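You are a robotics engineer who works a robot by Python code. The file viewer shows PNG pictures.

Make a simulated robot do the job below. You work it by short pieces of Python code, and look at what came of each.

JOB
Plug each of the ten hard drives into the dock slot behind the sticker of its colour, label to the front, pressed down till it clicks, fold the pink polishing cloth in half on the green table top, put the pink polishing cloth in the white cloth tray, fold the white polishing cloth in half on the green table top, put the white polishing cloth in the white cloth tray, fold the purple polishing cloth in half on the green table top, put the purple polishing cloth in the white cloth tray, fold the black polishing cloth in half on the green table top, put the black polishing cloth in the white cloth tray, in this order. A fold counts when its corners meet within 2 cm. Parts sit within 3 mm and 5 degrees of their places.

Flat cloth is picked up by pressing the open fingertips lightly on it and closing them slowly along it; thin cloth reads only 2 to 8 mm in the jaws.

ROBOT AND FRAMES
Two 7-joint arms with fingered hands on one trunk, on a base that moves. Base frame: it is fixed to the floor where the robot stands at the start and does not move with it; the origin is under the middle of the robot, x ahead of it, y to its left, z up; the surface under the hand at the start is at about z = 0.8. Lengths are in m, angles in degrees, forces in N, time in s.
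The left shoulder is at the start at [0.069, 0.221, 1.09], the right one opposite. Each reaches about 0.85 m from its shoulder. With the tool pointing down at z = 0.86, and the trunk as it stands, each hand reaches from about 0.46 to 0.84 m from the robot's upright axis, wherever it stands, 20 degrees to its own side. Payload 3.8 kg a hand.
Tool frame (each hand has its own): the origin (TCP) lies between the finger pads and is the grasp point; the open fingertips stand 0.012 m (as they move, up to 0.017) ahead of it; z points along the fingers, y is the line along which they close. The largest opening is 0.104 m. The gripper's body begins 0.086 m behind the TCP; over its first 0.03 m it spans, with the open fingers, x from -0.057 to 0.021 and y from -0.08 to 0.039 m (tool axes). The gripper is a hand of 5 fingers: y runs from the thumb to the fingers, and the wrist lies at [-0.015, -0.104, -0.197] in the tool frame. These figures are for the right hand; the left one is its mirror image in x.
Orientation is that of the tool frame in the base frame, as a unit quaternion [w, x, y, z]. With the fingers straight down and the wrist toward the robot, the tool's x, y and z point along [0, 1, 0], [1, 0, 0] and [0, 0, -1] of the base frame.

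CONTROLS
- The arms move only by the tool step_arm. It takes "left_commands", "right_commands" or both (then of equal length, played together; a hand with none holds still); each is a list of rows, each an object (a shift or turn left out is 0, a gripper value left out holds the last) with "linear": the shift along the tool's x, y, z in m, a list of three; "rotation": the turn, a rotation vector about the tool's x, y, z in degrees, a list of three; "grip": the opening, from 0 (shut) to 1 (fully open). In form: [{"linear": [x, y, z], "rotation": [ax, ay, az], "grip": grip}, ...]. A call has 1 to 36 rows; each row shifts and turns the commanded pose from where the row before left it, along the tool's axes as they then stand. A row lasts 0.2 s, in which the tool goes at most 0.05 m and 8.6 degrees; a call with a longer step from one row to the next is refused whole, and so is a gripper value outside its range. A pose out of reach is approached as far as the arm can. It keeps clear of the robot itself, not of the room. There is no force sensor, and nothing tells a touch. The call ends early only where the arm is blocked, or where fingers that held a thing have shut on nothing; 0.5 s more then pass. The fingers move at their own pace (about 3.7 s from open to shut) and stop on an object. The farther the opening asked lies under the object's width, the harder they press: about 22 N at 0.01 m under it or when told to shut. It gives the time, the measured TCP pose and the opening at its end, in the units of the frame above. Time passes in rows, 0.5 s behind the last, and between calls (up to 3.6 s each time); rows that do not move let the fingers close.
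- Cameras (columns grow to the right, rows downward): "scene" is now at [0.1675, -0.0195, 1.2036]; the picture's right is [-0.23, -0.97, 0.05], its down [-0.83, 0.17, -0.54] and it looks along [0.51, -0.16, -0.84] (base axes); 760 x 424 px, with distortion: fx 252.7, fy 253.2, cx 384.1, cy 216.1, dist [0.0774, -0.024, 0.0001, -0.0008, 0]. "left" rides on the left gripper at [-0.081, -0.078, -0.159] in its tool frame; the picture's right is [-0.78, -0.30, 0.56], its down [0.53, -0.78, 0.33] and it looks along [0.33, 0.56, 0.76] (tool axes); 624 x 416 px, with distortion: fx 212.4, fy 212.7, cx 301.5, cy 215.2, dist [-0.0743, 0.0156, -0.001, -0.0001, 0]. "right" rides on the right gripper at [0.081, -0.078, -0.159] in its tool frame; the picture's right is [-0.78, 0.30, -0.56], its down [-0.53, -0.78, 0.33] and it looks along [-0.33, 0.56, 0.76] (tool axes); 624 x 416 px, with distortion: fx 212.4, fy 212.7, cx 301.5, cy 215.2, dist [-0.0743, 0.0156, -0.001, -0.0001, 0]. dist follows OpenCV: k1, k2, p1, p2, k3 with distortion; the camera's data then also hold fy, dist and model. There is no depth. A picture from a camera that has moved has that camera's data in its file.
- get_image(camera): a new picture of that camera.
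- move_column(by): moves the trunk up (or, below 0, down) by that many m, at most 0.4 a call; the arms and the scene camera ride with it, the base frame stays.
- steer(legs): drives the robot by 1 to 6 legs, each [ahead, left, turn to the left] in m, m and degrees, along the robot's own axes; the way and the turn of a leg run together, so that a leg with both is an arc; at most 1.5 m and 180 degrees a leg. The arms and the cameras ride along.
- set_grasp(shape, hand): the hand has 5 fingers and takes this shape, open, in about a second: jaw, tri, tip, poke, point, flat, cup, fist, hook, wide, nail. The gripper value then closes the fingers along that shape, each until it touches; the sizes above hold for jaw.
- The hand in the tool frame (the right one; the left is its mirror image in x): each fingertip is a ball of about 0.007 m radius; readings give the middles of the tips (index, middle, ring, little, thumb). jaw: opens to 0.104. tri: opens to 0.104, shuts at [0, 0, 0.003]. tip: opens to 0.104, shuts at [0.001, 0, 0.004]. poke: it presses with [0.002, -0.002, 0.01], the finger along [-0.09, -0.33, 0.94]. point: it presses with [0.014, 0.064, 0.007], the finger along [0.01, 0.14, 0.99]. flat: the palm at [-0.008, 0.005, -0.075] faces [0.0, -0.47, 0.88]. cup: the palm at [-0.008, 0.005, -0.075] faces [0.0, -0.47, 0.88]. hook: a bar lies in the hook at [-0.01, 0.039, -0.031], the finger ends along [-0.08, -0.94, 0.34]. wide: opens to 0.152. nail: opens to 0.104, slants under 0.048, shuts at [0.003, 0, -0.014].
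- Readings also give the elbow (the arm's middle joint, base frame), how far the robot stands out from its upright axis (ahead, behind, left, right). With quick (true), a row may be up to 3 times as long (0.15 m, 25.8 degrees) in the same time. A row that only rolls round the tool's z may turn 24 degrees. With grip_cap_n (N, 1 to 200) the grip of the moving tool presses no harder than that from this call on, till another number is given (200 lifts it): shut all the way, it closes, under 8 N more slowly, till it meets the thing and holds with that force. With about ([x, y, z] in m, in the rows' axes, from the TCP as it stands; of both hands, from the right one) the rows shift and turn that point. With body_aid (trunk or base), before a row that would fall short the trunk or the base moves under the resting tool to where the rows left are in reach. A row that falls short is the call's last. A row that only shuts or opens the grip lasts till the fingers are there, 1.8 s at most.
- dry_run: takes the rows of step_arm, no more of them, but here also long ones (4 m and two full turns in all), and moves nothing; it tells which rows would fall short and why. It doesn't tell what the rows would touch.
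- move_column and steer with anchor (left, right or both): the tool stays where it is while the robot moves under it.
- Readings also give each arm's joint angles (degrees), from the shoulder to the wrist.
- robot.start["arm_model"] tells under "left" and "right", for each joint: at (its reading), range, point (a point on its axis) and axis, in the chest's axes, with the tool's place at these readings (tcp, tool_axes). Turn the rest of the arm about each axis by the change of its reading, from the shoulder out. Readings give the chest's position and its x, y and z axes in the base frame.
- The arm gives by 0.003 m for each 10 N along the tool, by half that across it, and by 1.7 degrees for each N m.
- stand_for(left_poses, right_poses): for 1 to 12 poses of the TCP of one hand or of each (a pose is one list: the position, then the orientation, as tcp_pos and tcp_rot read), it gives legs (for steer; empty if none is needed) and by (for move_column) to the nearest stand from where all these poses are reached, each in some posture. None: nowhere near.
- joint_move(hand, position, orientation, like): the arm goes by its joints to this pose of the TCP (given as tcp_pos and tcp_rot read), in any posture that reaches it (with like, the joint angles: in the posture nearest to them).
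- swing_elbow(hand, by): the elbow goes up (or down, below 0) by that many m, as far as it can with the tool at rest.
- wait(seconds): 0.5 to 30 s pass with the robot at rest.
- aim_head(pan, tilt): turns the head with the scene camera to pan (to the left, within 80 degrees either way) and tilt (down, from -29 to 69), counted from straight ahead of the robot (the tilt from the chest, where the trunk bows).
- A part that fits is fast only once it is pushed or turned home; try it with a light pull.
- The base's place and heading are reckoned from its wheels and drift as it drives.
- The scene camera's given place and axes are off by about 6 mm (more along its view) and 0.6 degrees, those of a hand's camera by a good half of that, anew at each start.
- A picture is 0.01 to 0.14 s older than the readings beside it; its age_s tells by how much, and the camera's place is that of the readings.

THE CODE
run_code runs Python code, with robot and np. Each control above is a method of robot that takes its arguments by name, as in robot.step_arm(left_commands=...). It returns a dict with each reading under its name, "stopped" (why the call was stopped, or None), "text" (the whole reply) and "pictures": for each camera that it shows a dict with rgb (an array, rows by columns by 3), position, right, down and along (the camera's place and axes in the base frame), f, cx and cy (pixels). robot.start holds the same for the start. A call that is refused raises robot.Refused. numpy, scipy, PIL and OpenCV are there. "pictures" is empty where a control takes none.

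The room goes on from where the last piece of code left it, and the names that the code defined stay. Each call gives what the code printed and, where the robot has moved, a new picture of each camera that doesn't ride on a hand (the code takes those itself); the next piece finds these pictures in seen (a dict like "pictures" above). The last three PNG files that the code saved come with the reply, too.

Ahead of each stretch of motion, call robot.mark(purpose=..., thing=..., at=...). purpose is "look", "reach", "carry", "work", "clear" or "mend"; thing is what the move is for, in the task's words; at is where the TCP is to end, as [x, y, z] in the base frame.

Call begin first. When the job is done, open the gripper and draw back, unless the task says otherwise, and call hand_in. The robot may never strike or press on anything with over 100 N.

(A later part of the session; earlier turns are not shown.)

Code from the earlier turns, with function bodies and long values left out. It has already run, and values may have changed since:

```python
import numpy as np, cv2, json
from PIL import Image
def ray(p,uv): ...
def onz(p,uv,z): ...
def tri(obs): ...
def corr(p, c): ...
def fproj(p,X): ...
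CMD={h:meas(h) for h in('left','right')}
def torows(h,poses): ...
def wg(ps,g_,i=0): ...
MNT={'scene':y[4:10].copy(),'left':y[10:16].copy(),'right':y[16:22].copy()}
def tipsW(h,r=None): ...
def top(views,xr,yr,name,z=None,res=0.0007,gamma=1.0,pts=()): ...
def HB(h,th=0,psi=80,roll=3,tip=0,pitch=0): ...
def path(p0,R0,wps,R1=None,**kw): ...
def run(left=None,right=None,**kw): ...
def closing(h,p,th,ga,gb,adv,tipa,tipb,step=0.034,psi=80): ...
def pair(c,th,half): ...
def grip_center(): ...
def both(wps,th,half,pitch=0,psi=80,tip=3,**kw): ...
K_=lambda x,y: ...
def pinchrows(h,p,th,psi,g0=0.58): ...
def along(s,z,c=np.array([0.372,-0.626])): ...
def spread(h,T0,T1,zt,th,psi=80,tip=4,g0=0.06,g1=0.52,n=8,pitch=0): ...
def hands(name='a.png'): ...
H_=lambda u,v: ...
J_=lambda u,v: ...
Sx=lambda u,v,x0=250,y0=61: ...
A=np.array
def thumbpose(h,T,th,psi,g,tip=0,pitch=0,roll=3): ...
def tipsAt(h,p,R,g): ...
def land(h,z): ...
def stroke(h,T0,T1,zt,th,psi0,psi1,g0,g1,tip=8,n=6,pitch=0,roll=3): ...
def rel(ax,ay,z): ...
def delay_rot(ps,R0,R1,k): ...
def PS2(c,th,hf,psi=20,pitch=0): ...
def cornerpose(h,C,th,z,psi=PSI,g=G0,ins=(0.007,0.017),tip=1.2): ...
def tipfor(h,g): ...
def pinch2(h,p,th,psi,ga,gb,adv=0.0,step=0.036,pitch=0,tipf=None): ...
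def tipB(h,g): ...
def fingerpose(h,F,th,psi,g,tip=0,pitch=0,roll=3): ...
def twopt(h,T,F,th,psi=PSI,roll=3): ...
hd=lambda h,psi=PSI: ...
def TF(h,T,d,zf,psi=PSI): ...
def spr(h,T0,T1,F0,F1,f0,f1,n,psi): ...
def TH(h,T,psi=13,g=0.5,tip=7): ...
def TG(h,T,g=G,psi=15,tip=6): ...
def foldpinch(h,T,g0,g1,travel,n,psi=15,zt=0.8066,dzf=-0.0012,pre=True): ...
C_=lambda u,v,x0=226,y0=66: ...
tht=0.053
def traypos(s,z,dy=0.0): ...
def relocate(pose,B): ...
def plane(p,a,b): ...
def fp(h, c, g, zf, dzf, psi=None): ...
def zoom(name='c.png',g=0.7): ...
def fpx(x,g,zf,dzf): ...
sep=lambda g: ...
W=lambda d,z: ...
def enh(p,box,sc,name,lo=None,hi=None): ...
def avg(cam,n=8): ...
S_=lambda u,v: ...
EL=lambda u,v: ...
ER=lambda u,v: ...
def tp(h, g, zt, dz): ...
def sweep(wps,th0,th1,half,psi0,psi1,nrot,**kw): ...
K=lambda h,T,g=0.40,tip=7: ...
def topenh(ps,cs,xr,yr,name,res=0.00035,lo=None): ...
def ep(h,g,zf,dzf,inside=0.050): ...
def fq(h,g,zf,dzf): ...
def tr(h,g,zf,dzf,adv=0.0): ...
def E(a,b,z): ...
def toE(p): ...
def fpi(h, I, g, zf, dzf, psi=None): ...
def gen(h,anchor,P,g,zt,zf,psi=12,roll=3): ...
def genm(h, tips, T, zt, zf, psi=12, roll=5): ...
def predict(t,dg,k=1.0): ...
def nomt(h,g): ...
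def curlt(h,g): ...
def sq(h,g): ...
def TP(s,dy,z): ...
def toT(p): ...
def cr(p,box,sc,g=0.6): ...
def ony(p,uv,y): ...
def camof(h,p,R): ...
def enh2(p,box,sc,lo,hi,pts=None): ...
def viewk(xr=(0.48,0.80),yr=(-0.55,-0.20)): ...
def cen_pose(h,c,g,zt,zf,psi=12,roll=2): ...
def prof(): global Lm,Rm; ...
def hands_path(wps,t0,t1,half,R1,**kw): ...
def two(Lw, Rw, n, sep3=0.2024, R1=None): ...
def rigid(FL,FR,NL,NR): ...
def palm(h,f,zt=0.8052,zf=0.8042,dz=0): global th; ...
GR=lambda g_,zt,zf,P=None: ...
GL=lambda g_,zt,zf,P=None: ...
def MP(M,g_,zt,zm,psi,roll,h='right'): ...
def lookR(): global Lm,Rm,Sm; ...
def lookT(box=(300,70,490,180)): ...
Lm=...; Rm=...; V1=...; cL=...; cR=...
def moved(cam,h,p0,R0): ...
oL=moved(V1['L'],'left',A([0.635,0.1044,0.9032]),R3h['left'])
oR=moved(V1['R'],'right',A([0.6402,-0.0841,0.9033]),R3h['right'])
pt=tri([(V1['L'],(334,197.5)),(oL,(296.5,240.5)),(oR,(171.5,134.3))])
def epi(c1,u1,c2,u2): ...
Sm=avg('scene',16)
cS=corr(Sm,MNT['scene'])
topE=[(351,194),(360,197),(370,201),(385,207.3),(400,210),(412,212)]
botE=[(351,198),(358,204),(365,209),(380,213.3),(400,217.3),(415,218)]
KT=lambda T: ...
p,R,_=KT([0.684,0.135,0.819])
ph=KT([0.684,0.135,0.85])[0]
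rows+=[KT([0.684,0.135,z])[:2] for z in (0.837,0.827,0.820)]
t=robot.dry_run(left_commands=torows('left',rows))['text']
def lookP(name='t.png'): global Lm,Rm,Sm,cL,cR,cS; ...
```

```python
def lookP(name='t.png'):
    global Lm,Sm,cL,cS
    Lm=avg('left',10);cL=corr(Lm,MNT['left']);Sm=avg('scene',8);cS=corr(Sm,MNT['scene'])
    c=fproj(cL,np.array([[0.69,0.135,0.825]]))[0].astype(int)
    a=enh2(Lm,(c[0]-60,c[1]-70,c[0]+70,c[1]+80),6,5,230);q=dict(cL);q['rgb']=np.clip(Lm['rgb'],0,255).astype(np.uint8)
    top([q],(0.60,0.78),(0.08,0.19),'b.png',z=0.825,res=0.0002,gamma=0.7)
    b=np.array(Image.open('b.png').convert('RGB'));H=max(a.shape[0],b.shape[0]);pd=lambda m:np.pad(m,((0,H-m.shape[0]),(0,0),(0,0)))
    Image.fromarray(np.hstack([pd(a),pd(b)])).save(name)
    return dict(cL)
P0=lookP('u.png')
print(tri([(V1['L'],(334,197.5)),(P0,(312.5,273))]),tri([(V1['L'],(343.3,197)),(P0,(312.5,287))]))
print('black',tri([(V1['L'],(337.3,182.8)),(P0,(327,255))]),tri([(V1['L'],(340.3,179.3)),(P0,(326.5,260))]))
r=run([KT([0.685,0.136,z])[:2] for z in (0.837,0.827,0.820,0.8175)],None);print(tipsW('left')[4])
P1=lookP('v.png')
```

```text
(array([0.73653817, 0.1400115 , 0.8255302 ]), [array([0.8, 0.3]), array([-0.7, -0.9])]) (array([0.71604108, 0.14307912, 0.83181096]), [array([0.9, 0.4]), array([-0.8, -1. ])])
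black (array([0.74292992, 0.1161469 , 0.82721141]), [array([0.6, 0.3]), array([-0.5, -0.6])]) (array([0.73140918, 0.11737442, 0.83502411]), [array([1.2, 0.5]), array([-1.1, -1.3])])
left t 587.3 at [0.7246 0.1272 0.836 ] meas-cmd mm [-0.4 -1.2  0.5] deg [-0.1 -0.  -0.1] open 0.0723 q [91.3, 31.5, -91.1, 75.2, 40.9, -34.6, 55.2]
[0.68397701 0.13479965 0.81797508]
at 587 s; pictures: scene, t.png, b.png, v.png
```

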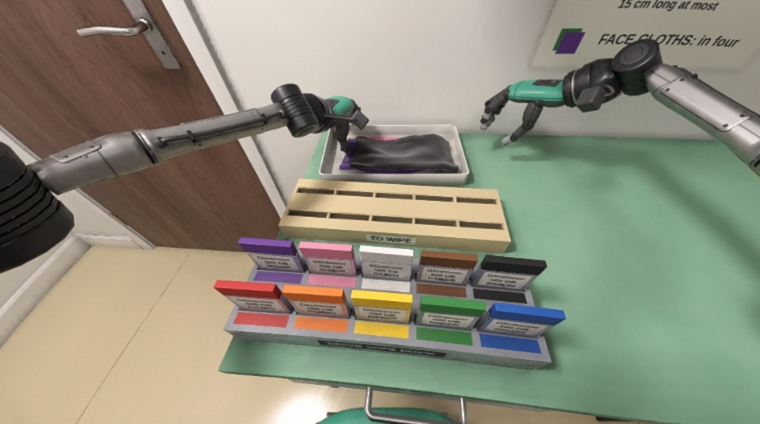

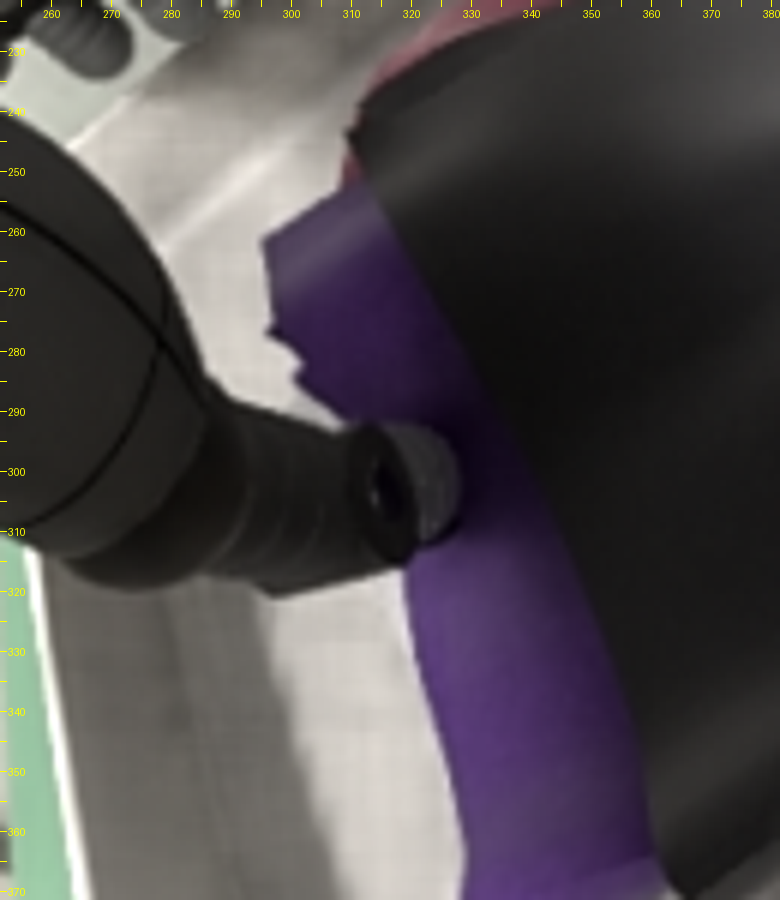

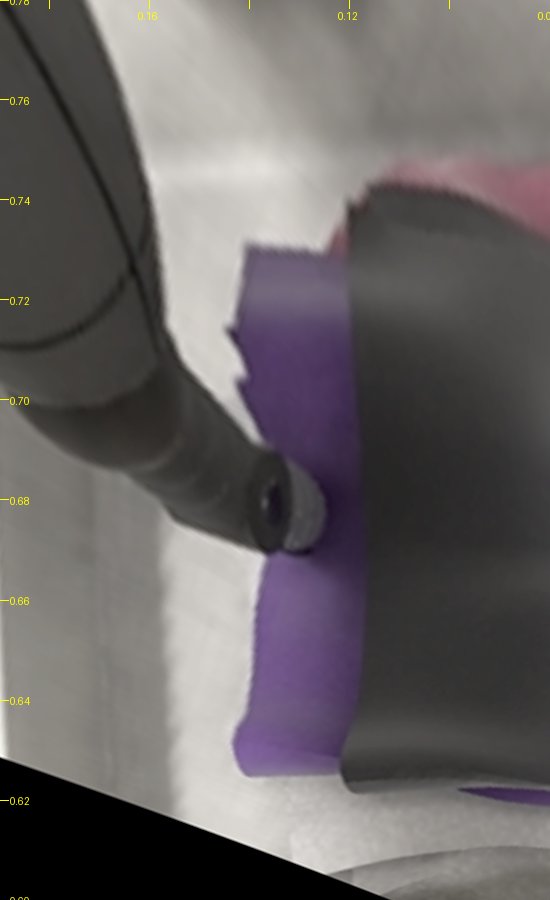

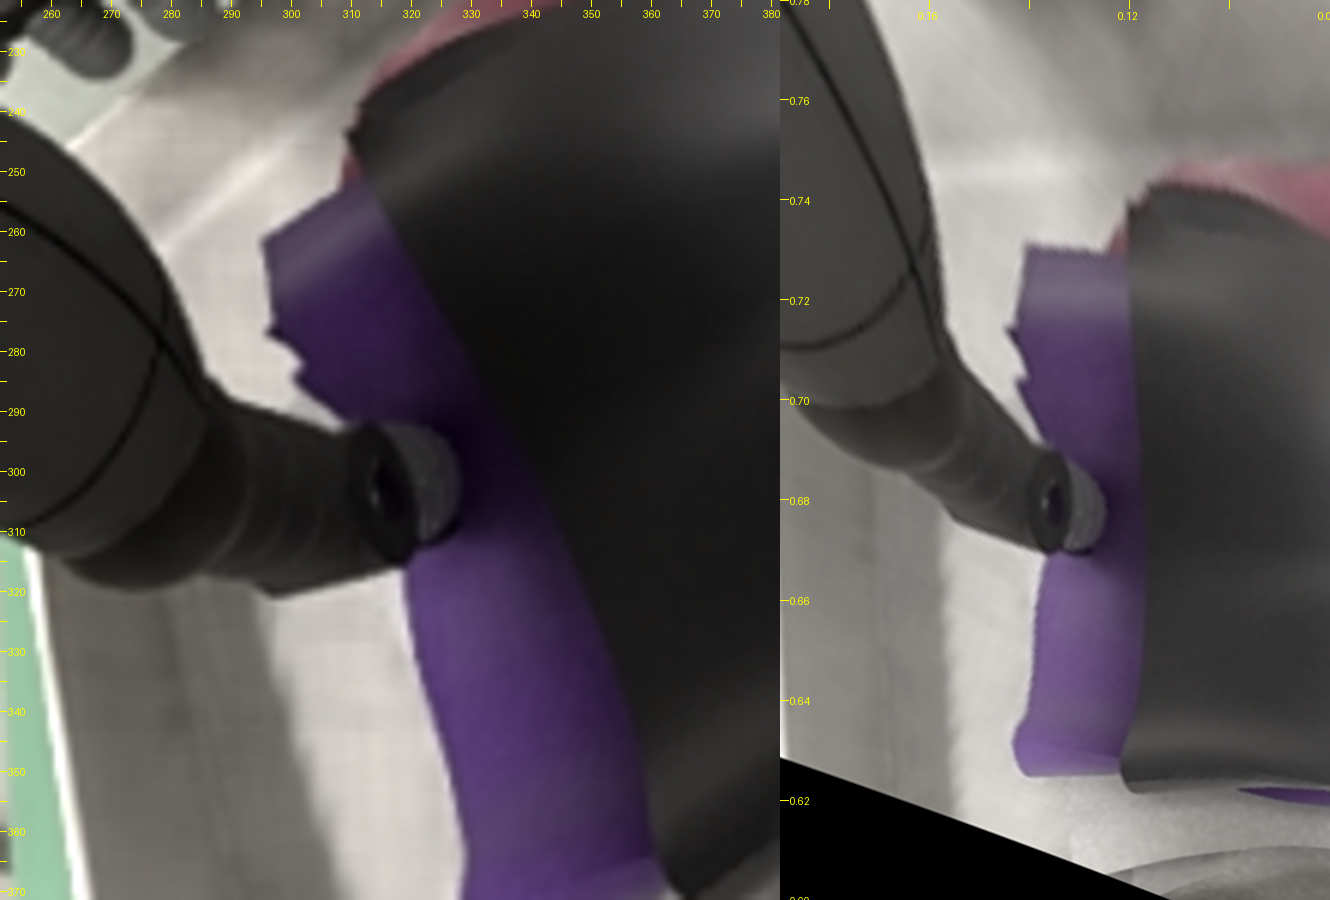

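```python
r=run([KT([x,0.1365,z])[:2] for x,z in ((0.681,0.8170),(0.676,0.8165),(0.671,0.8163))],None);print(tipsW('left')[4])
P2=lookP('v.png')
```

```text
left t 588.4 at [0.711  0.1285 0.8355] meas-cmd mm [ 0.  -0.4  1.2] deg [-0.   0.1  0. ] open 0.0723 q [90.4, 33.9, -90.4, 79.8, 38.1, -36.3, 57.6]
[0.6712482  0.13583741 0.81819518]
at 588 s; pictures: scene, t.png, b.png, v.png
```

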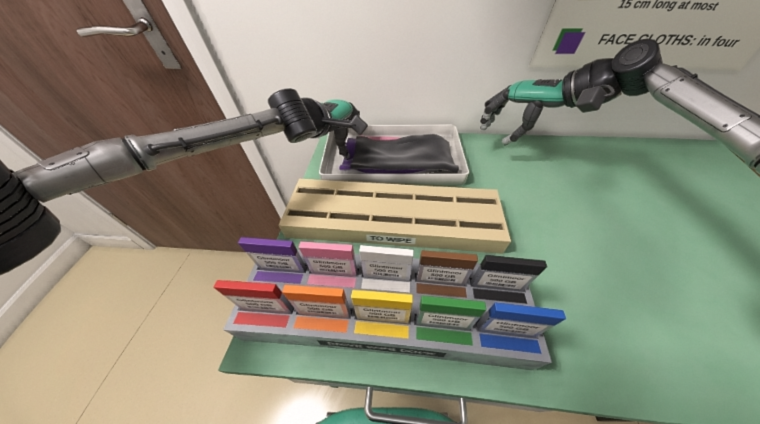

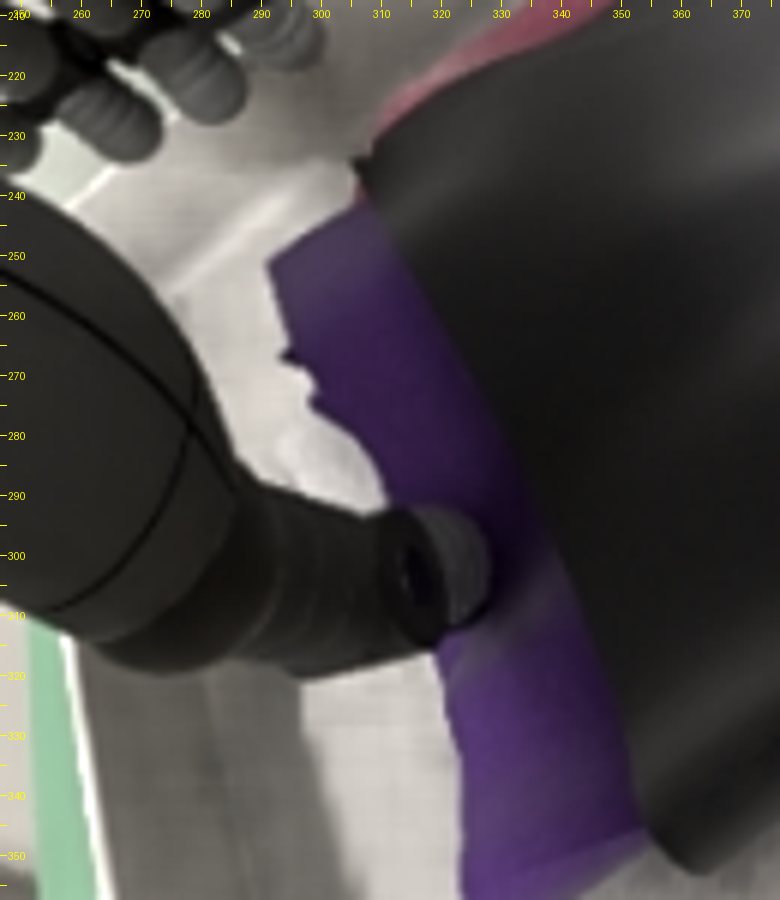

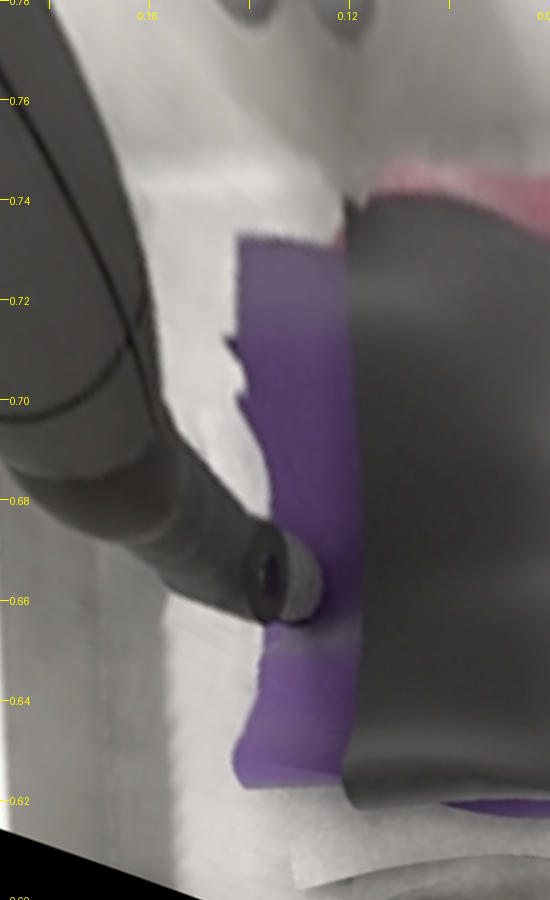

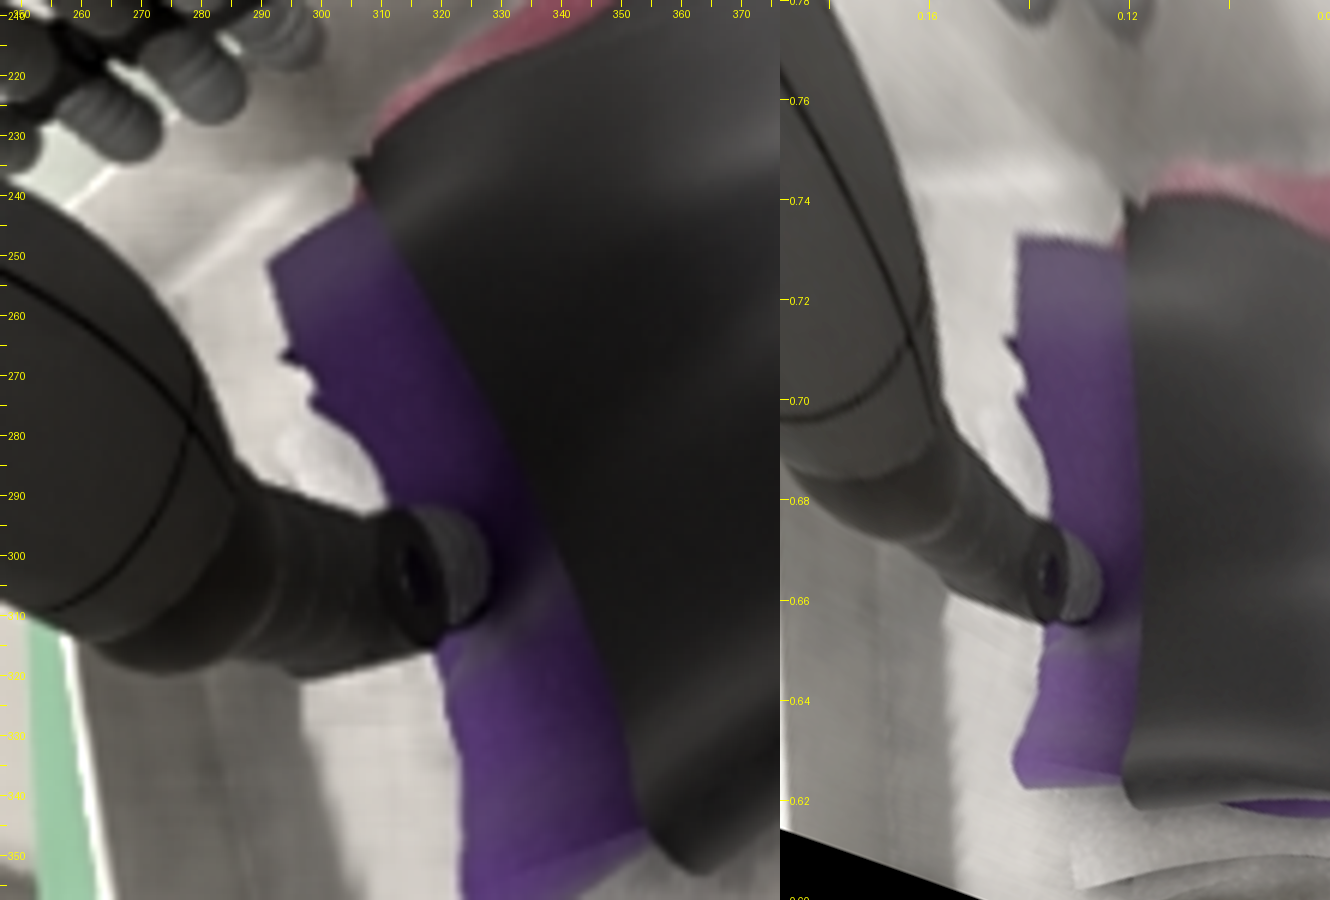

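```python
r=run([KT([x,0.1365,z])[:2] for x,z in ((0.672,0.8140),(0.669,0.8138),(0.665,0.8138),(0.662,0.8138))],None);print(tipsW('left')[4])
P3=lookP('v.png')
for P,uvs in ((P2,[(291,251),(292.7,266.7),(297.5,274.5)]),):
    print([np.round(onz(P,uv,0.825),4) for uv in uvs])
```

```text
left t 589.6 at [0.7017 0.128  0.8331] meas-cmd mm [-0.3 -0.9  1.3] deg [-0.   0.1  0. ] open 0.0719 q [89.6, 35.3, -89.9, 82.5, 36.4, -37.3, 59.0]
[0.6619482  0.13533741 0.81579518]
[array([0.7332, 0.1422, 0.825 ]), array([0.713 , 0.1456, 0.825 ]), array([0.701 , 0.1432, 0.825 ])]
at 590 s; pictures: scene, t.png, b.png, v.png
```

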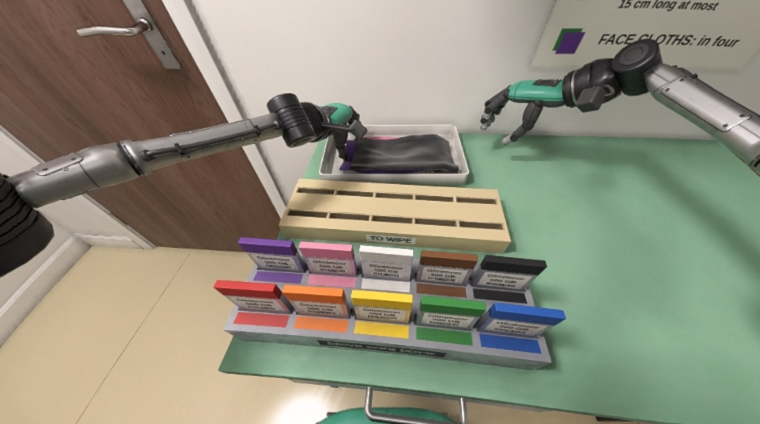

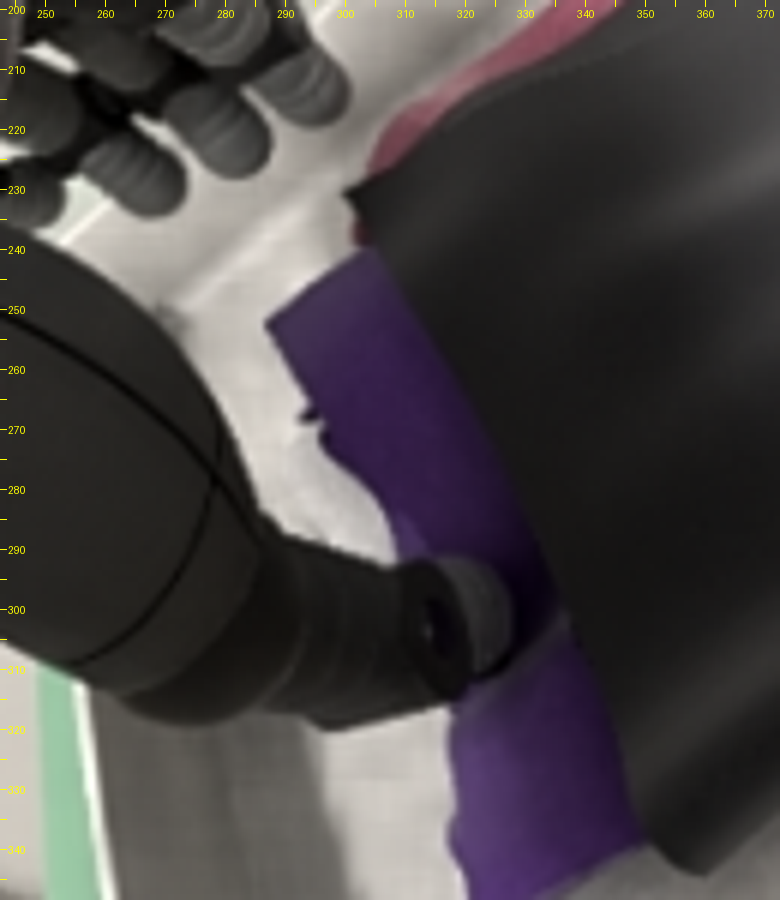

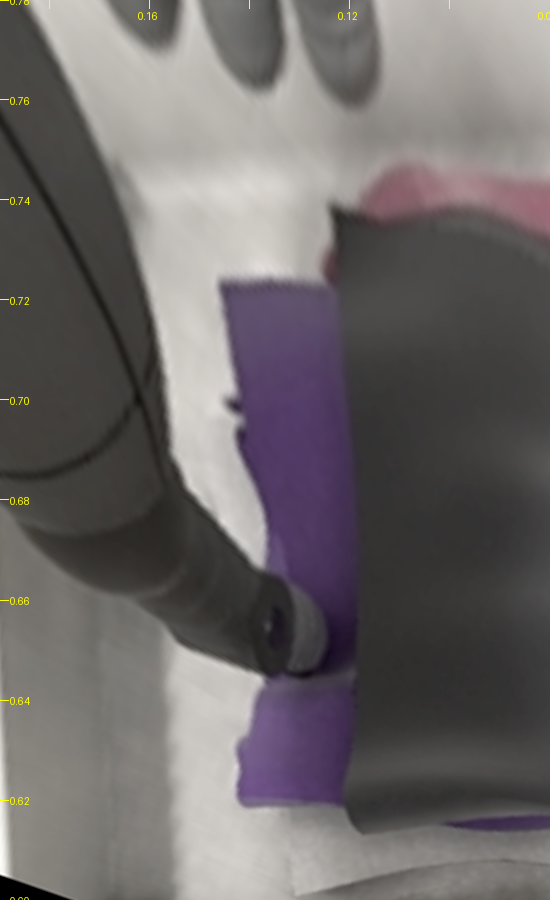

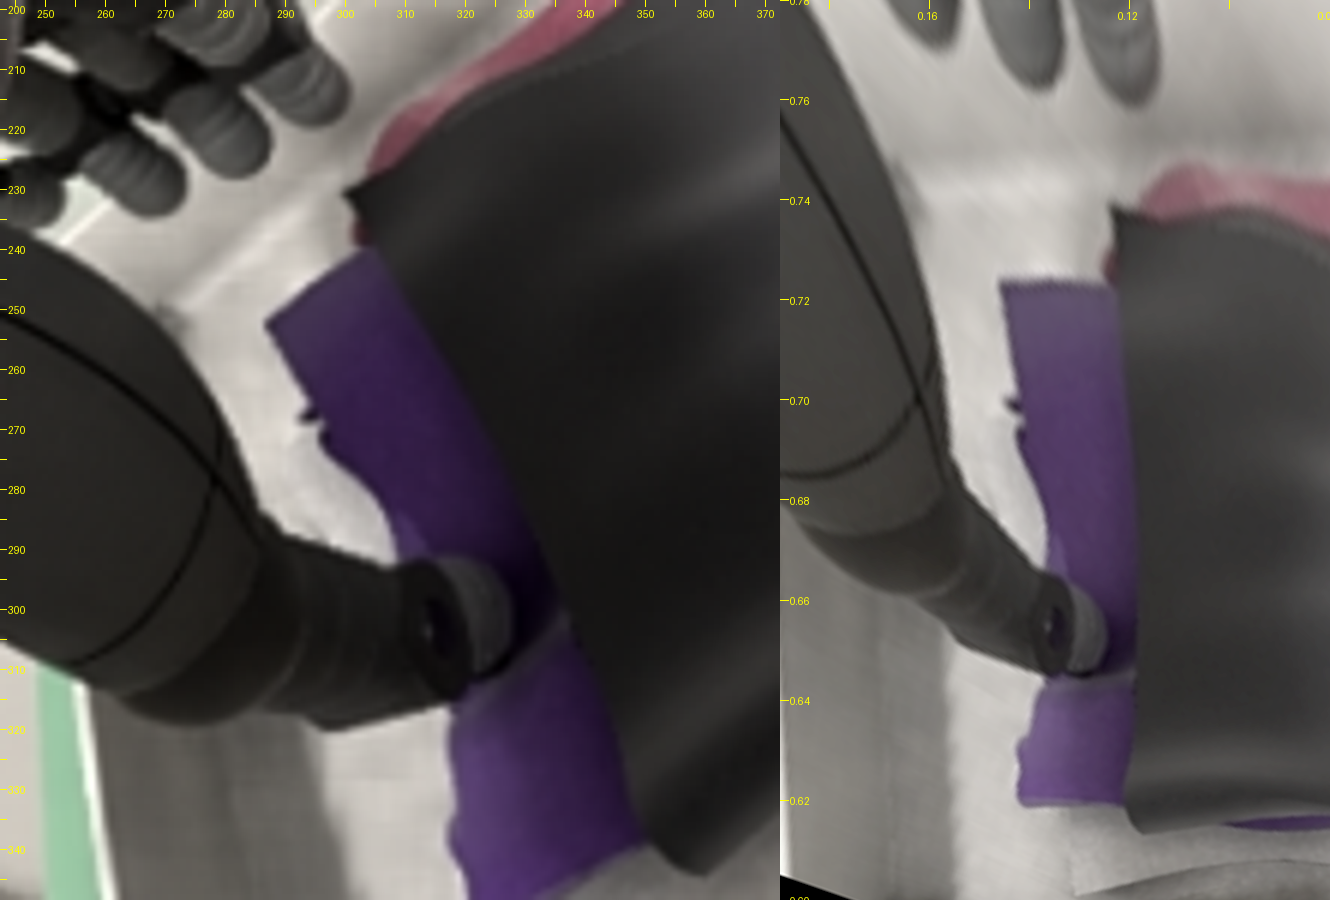

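```python
rows=[KT([x,0.1365,z])[:2] for x,z in ((0.659,0.8138),(0.655,0.8138),(0.654,0.818),(0.654,0.828),(0.656,0.845))]
r=run(rows,None);print(tipsW('left')[4])
P4=lookP('v.png')
```

```text
left t 591.0 at [0.6951 0.1281 0.8639] meas-cmd mm [-0.9 -0.8  0.9] deg [-0.   0.1  0. ] open 0.0732 q [93.0, 37.2, -89.9, 86.1, 39.7, -40.1, 57.9]
[0.65401952 0.13547438 0.84581207]
at 591 s; pictures: scene, t.png, b.png, v.png
```

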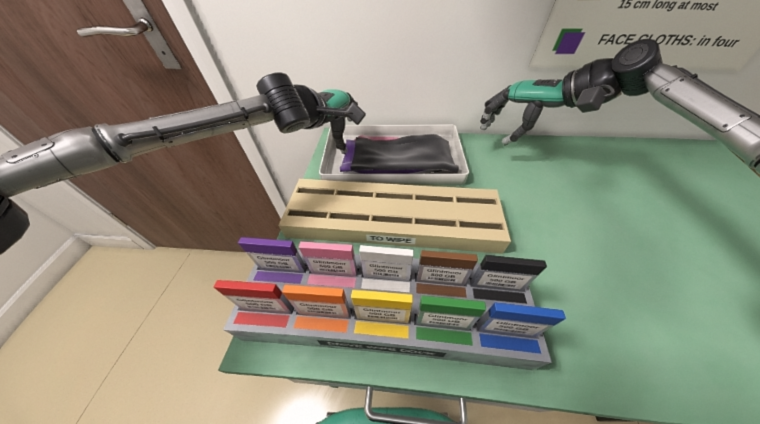

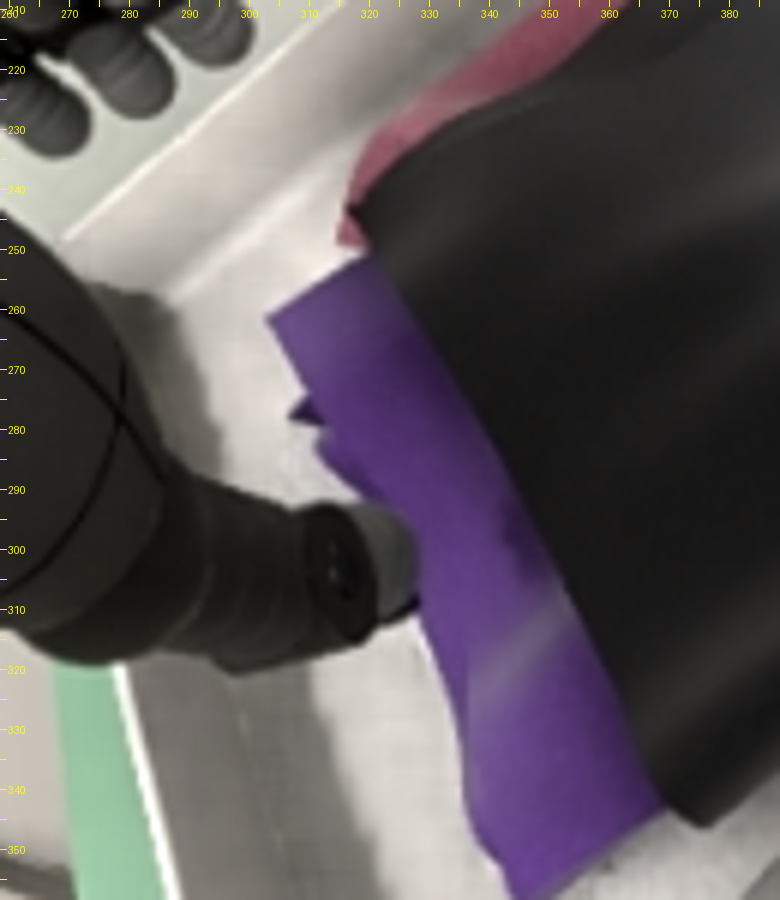

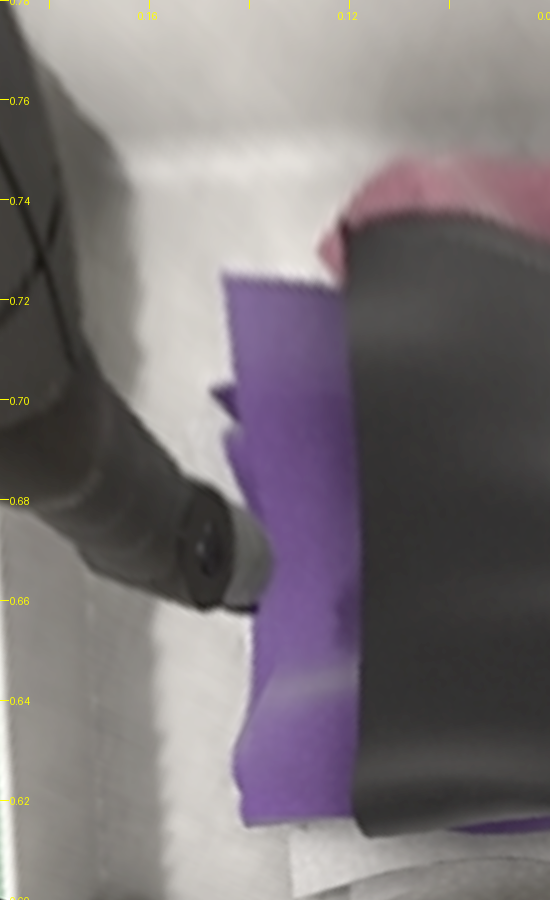

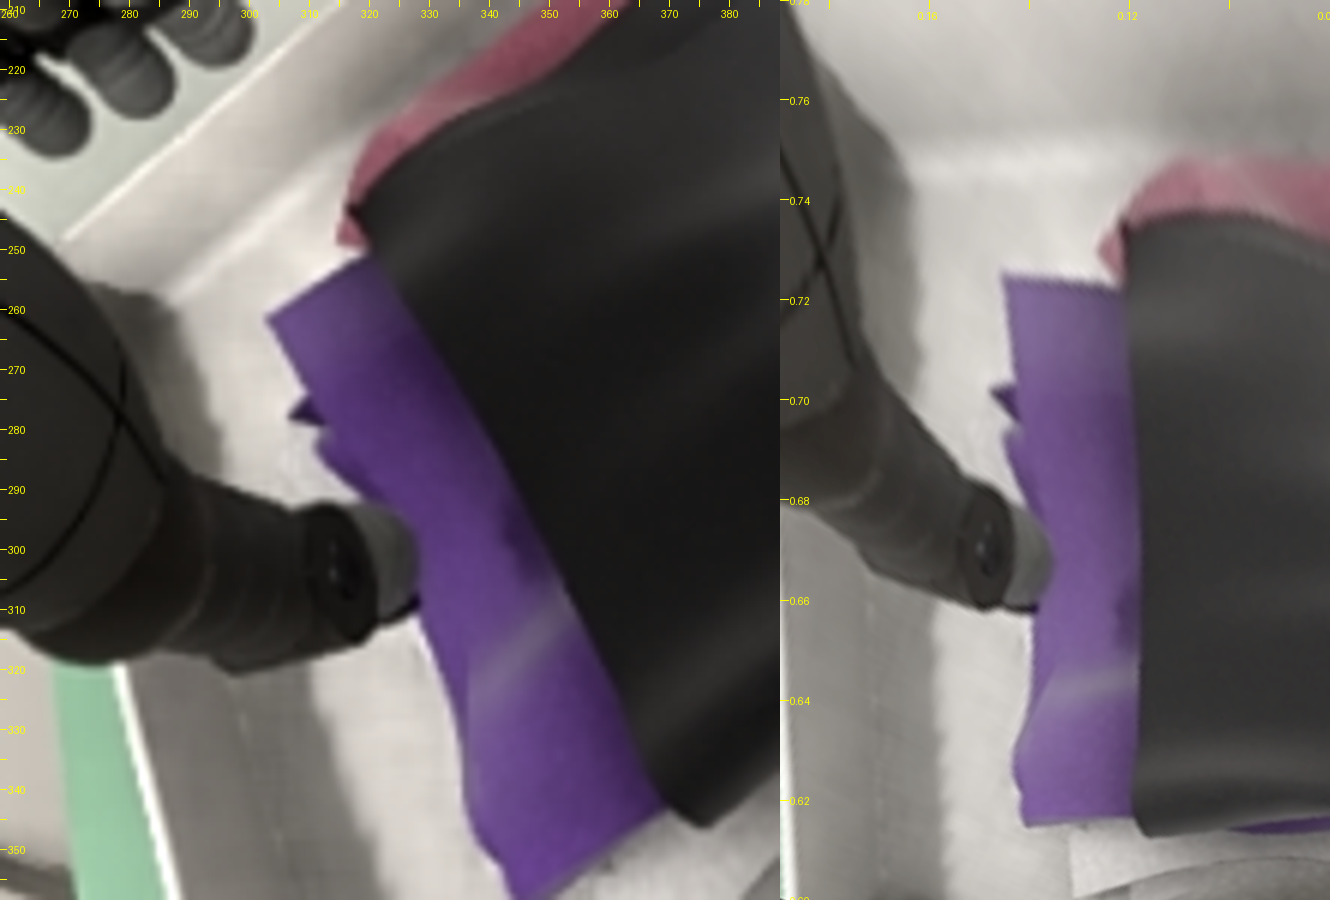

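```python
p,R=CMD['left'];Rt=HB('left',tht,46,tip=18);Tt=A([0.70,0.232,0.868])
print((nomt('left',0.7)@Rt.T+Tt).round(3).tolist())
rows=path(p,R,[0.5*(p+Tt)+A([0,-0.01,0.022]),Tt],Rt,n=6,rad=0.03)
print([round(float((nomt('left',0.7)@q[1].T+q[0])[4][2]),3) for q in rows])
robot.mark(purpose='look',thing='purple polishing cloth',at=list(Tt))
r=run(rows,None)
def side(name='u.png'):
    global Lm,cL
    Lm=avg('left',12);cL=corr(Lm,MNT['left']);c=fproj(cL,np.array([[0.665,0.14,0.82]]))[0].astype(int)
    Image.fromarray(enh2(Lm,(c[0]-75,c[1]-45,c[0]+85,c[1]+35),11,5,240)).save(name);return dict(cL)
S1=side()
```

```text
[[0.727, 0.199, 0.878], [0.738, 0.211, 0.877], [0.75, 0.224, 0.88], [0.758, 0.236, 0.891], [0.67, 0.26, 0.852]]
[0.849, 0.858, 0.865, 0.859, 0.853, 0.852]
left t 592.7 at [0.6996 0.2318 0.8688] meas-cmd mm [-0.4 -0.2  0.8] deg [-0.1  0.1  0.2] open 0.0732 q [88.8, 41.1, -77.7, 60.3, 117.5, -43.9, -44.6]
at 593 s; pictures: scene, t.png, u.png
```

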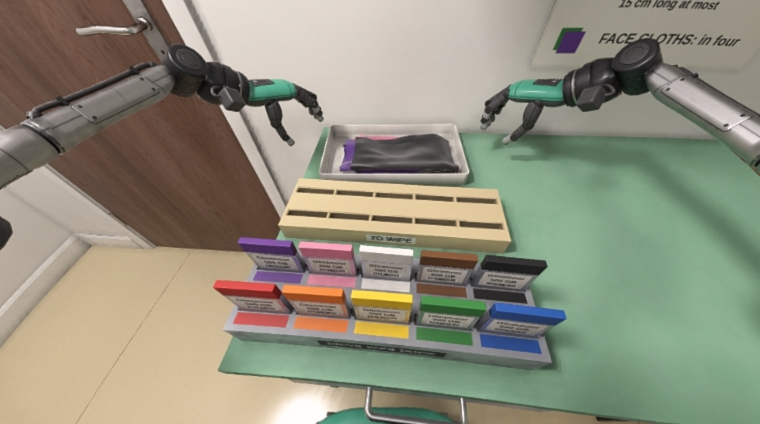

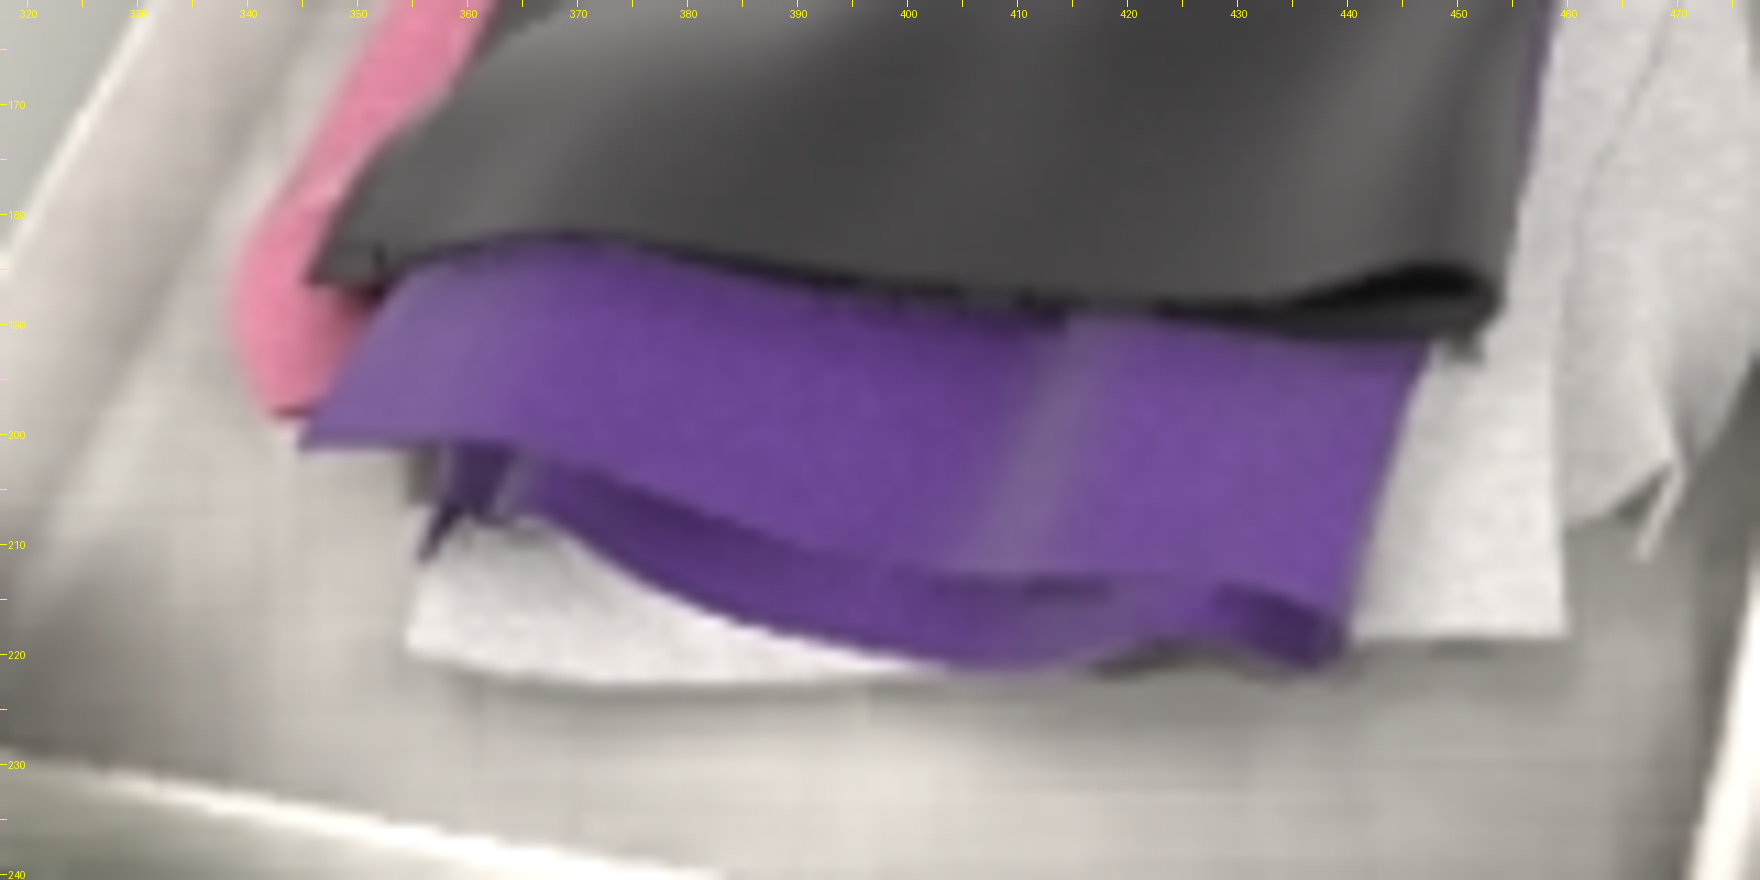

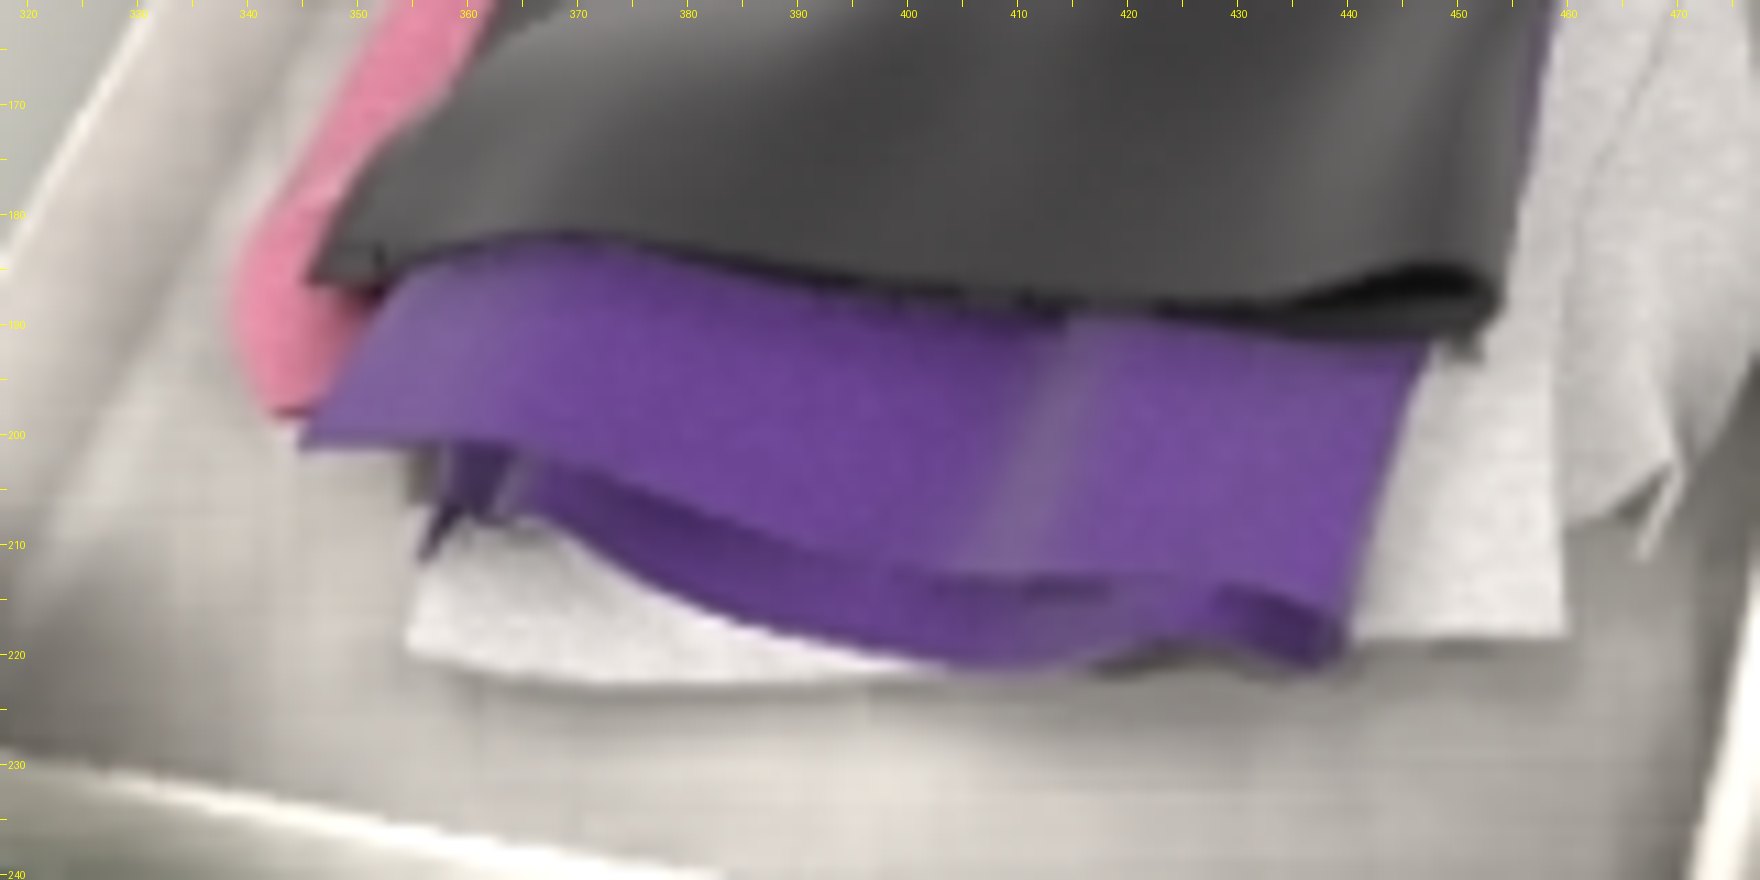

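```python
t_=tri([(S1,(344.3,201)),(P4,(302.5,261.5))]);print('T tip',t_,epi(S1,(344.3,201),P4,(302.5,261.5)))
for v in [(355.5,211.5),(362.5,207),(359,207),(358,202)]:
    for a in [(306.5,277.5),(311,282.5)]:
        X,e=tri([(S1,v),(P4,a)]);print(v,a,epi(S1,v,P4,a),X.round(4),np.linalg.norm(X-t_[0]).round(4))
print('fold',tri([(S1,(440,218)),(P4,(345,358))]))
print('black tip',tri([(S1,(345,186)),(P4,(316,243))]),ony(S1,(351.5,184),0.119))
print('white top corner',np.round(onz(S1,(460,218.5),0.808),4),'bottom',np.round(onz(S1,(466.5,211.5),0.805),4),np.round(onz(S1,(471,203),0.808),4),'fold',np.round(onz(S1,(354.3,219.5),0.806),4))
for uv in [(365,201),(380,207),(395,211.5),(410,213),(425,213),(434,215)]:print('T',uv,ony(S1,uv,0.1425))
for uv in [(366,207),(380,215.5),(395,220),(410,222),(426,219.5),(437,221.5)]:print('B',uv,ony(S1,uv,0.146))
enh2(Lm,(335,190,380,225),22,10,230)
```

```text
T tip (array([0.72264478, 0.14457669, 0.82854373]), [array([0.5, 0.3]), array([-0.3, -0.5])]) -1.3
(355.5, 211.5) (306.5, 277.5) -0.2 [0.7088 0.1508 0.8183] 0.0183
(355.5, 211.5) (311, 282.5) -7.3 [0.707  0.1502 0.815 ] 0.0214
(362.5, 207) (306.5, 277.5) 3.9 [0.6993 0.1472 0.8256] 0.0237
(362.5, 207) (311, 282.5) -2.8 [0.6977 0.1466 0.8222] 0.0258
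(359, 207) (306.5, 277.5) 0.6 [0.7024 0.148  0.8247] 0.0209
(359, 207) (311, 282.5) -6.2 [0.7007 0.1474 0.8215] 0.0233
(358, 202) (306.5, 277.5) -3.2 [0.6998 0.146  0.8303] 0.0229
(358, 202) (311, 282.5) -9.9 [0.6979 0.1455 0.8275] 0.0248
fold (array([0.62026341, 0.14457334, 0.81570356]), [array([-0.5, -0.2]), array([0.3, 0.5])])
black tip (array([0.73412035, 0.12133105, 0.82856275]), [array([0.8, 0.5]), array([-0.6, -0.9])]) [0.725  0.119  0.8309]
white top corner [0.6066 0.1378 0.808 ] bottom [0.6041 0.1275 0.805 ] [0.6019 0.1198 0.808 ] fold [0.7151 0.1548 0.806 ]
T (365, 201) [0.6943 0.1425 0.8295]
T (380, 207) [0.6794 0.1425 0.8206]
T (395, 211.5) [0.6641 0.1425 0.8149]
T (410, 213) [0.6481 0.1425 0.8152]
T (425, 213) [0.6331 0.1425 0.818 ]
T (434, 215) [0.6254 0.1425 0.8162]
B (366, 207) [0.6944 0.146  0.823 ]
B (380, 215.5) [0.6826 0.146  0.8088]
B (395, 220) [0.6665 0.146  0.8036]
B (410, 222) [0.6501 0.146  0.8038]
B (426, 219.5) [0.6323 0.146  0.8124]
B (437, 221.5) [0.6228 0.146  0.8113]
at 593 s; pictures: t.png
```

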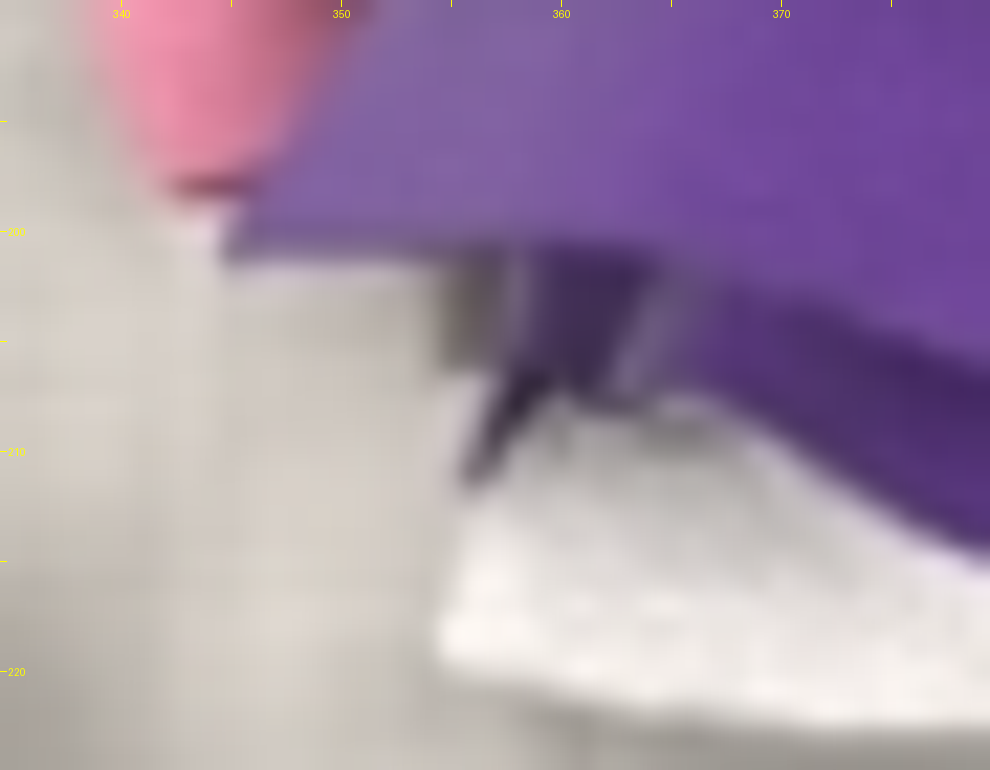

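```python
c=fproj(P4,np.array([[0.605,0.128,0.808]]))[0].astype(int);print(c)
a=enh2(P4,(c[0]-40,c[1]-35,c[0]+40,min(416,c[1]+35)),11,90,240)
b=enh2(S1,(440,175,490,175+a.shape[0]//11),11,90,240)
Image.fromarray(np.hstack([a,b])).save('u.png')
```

```text
[377 370]
at 593 s; pictures: t.png, u.png
```

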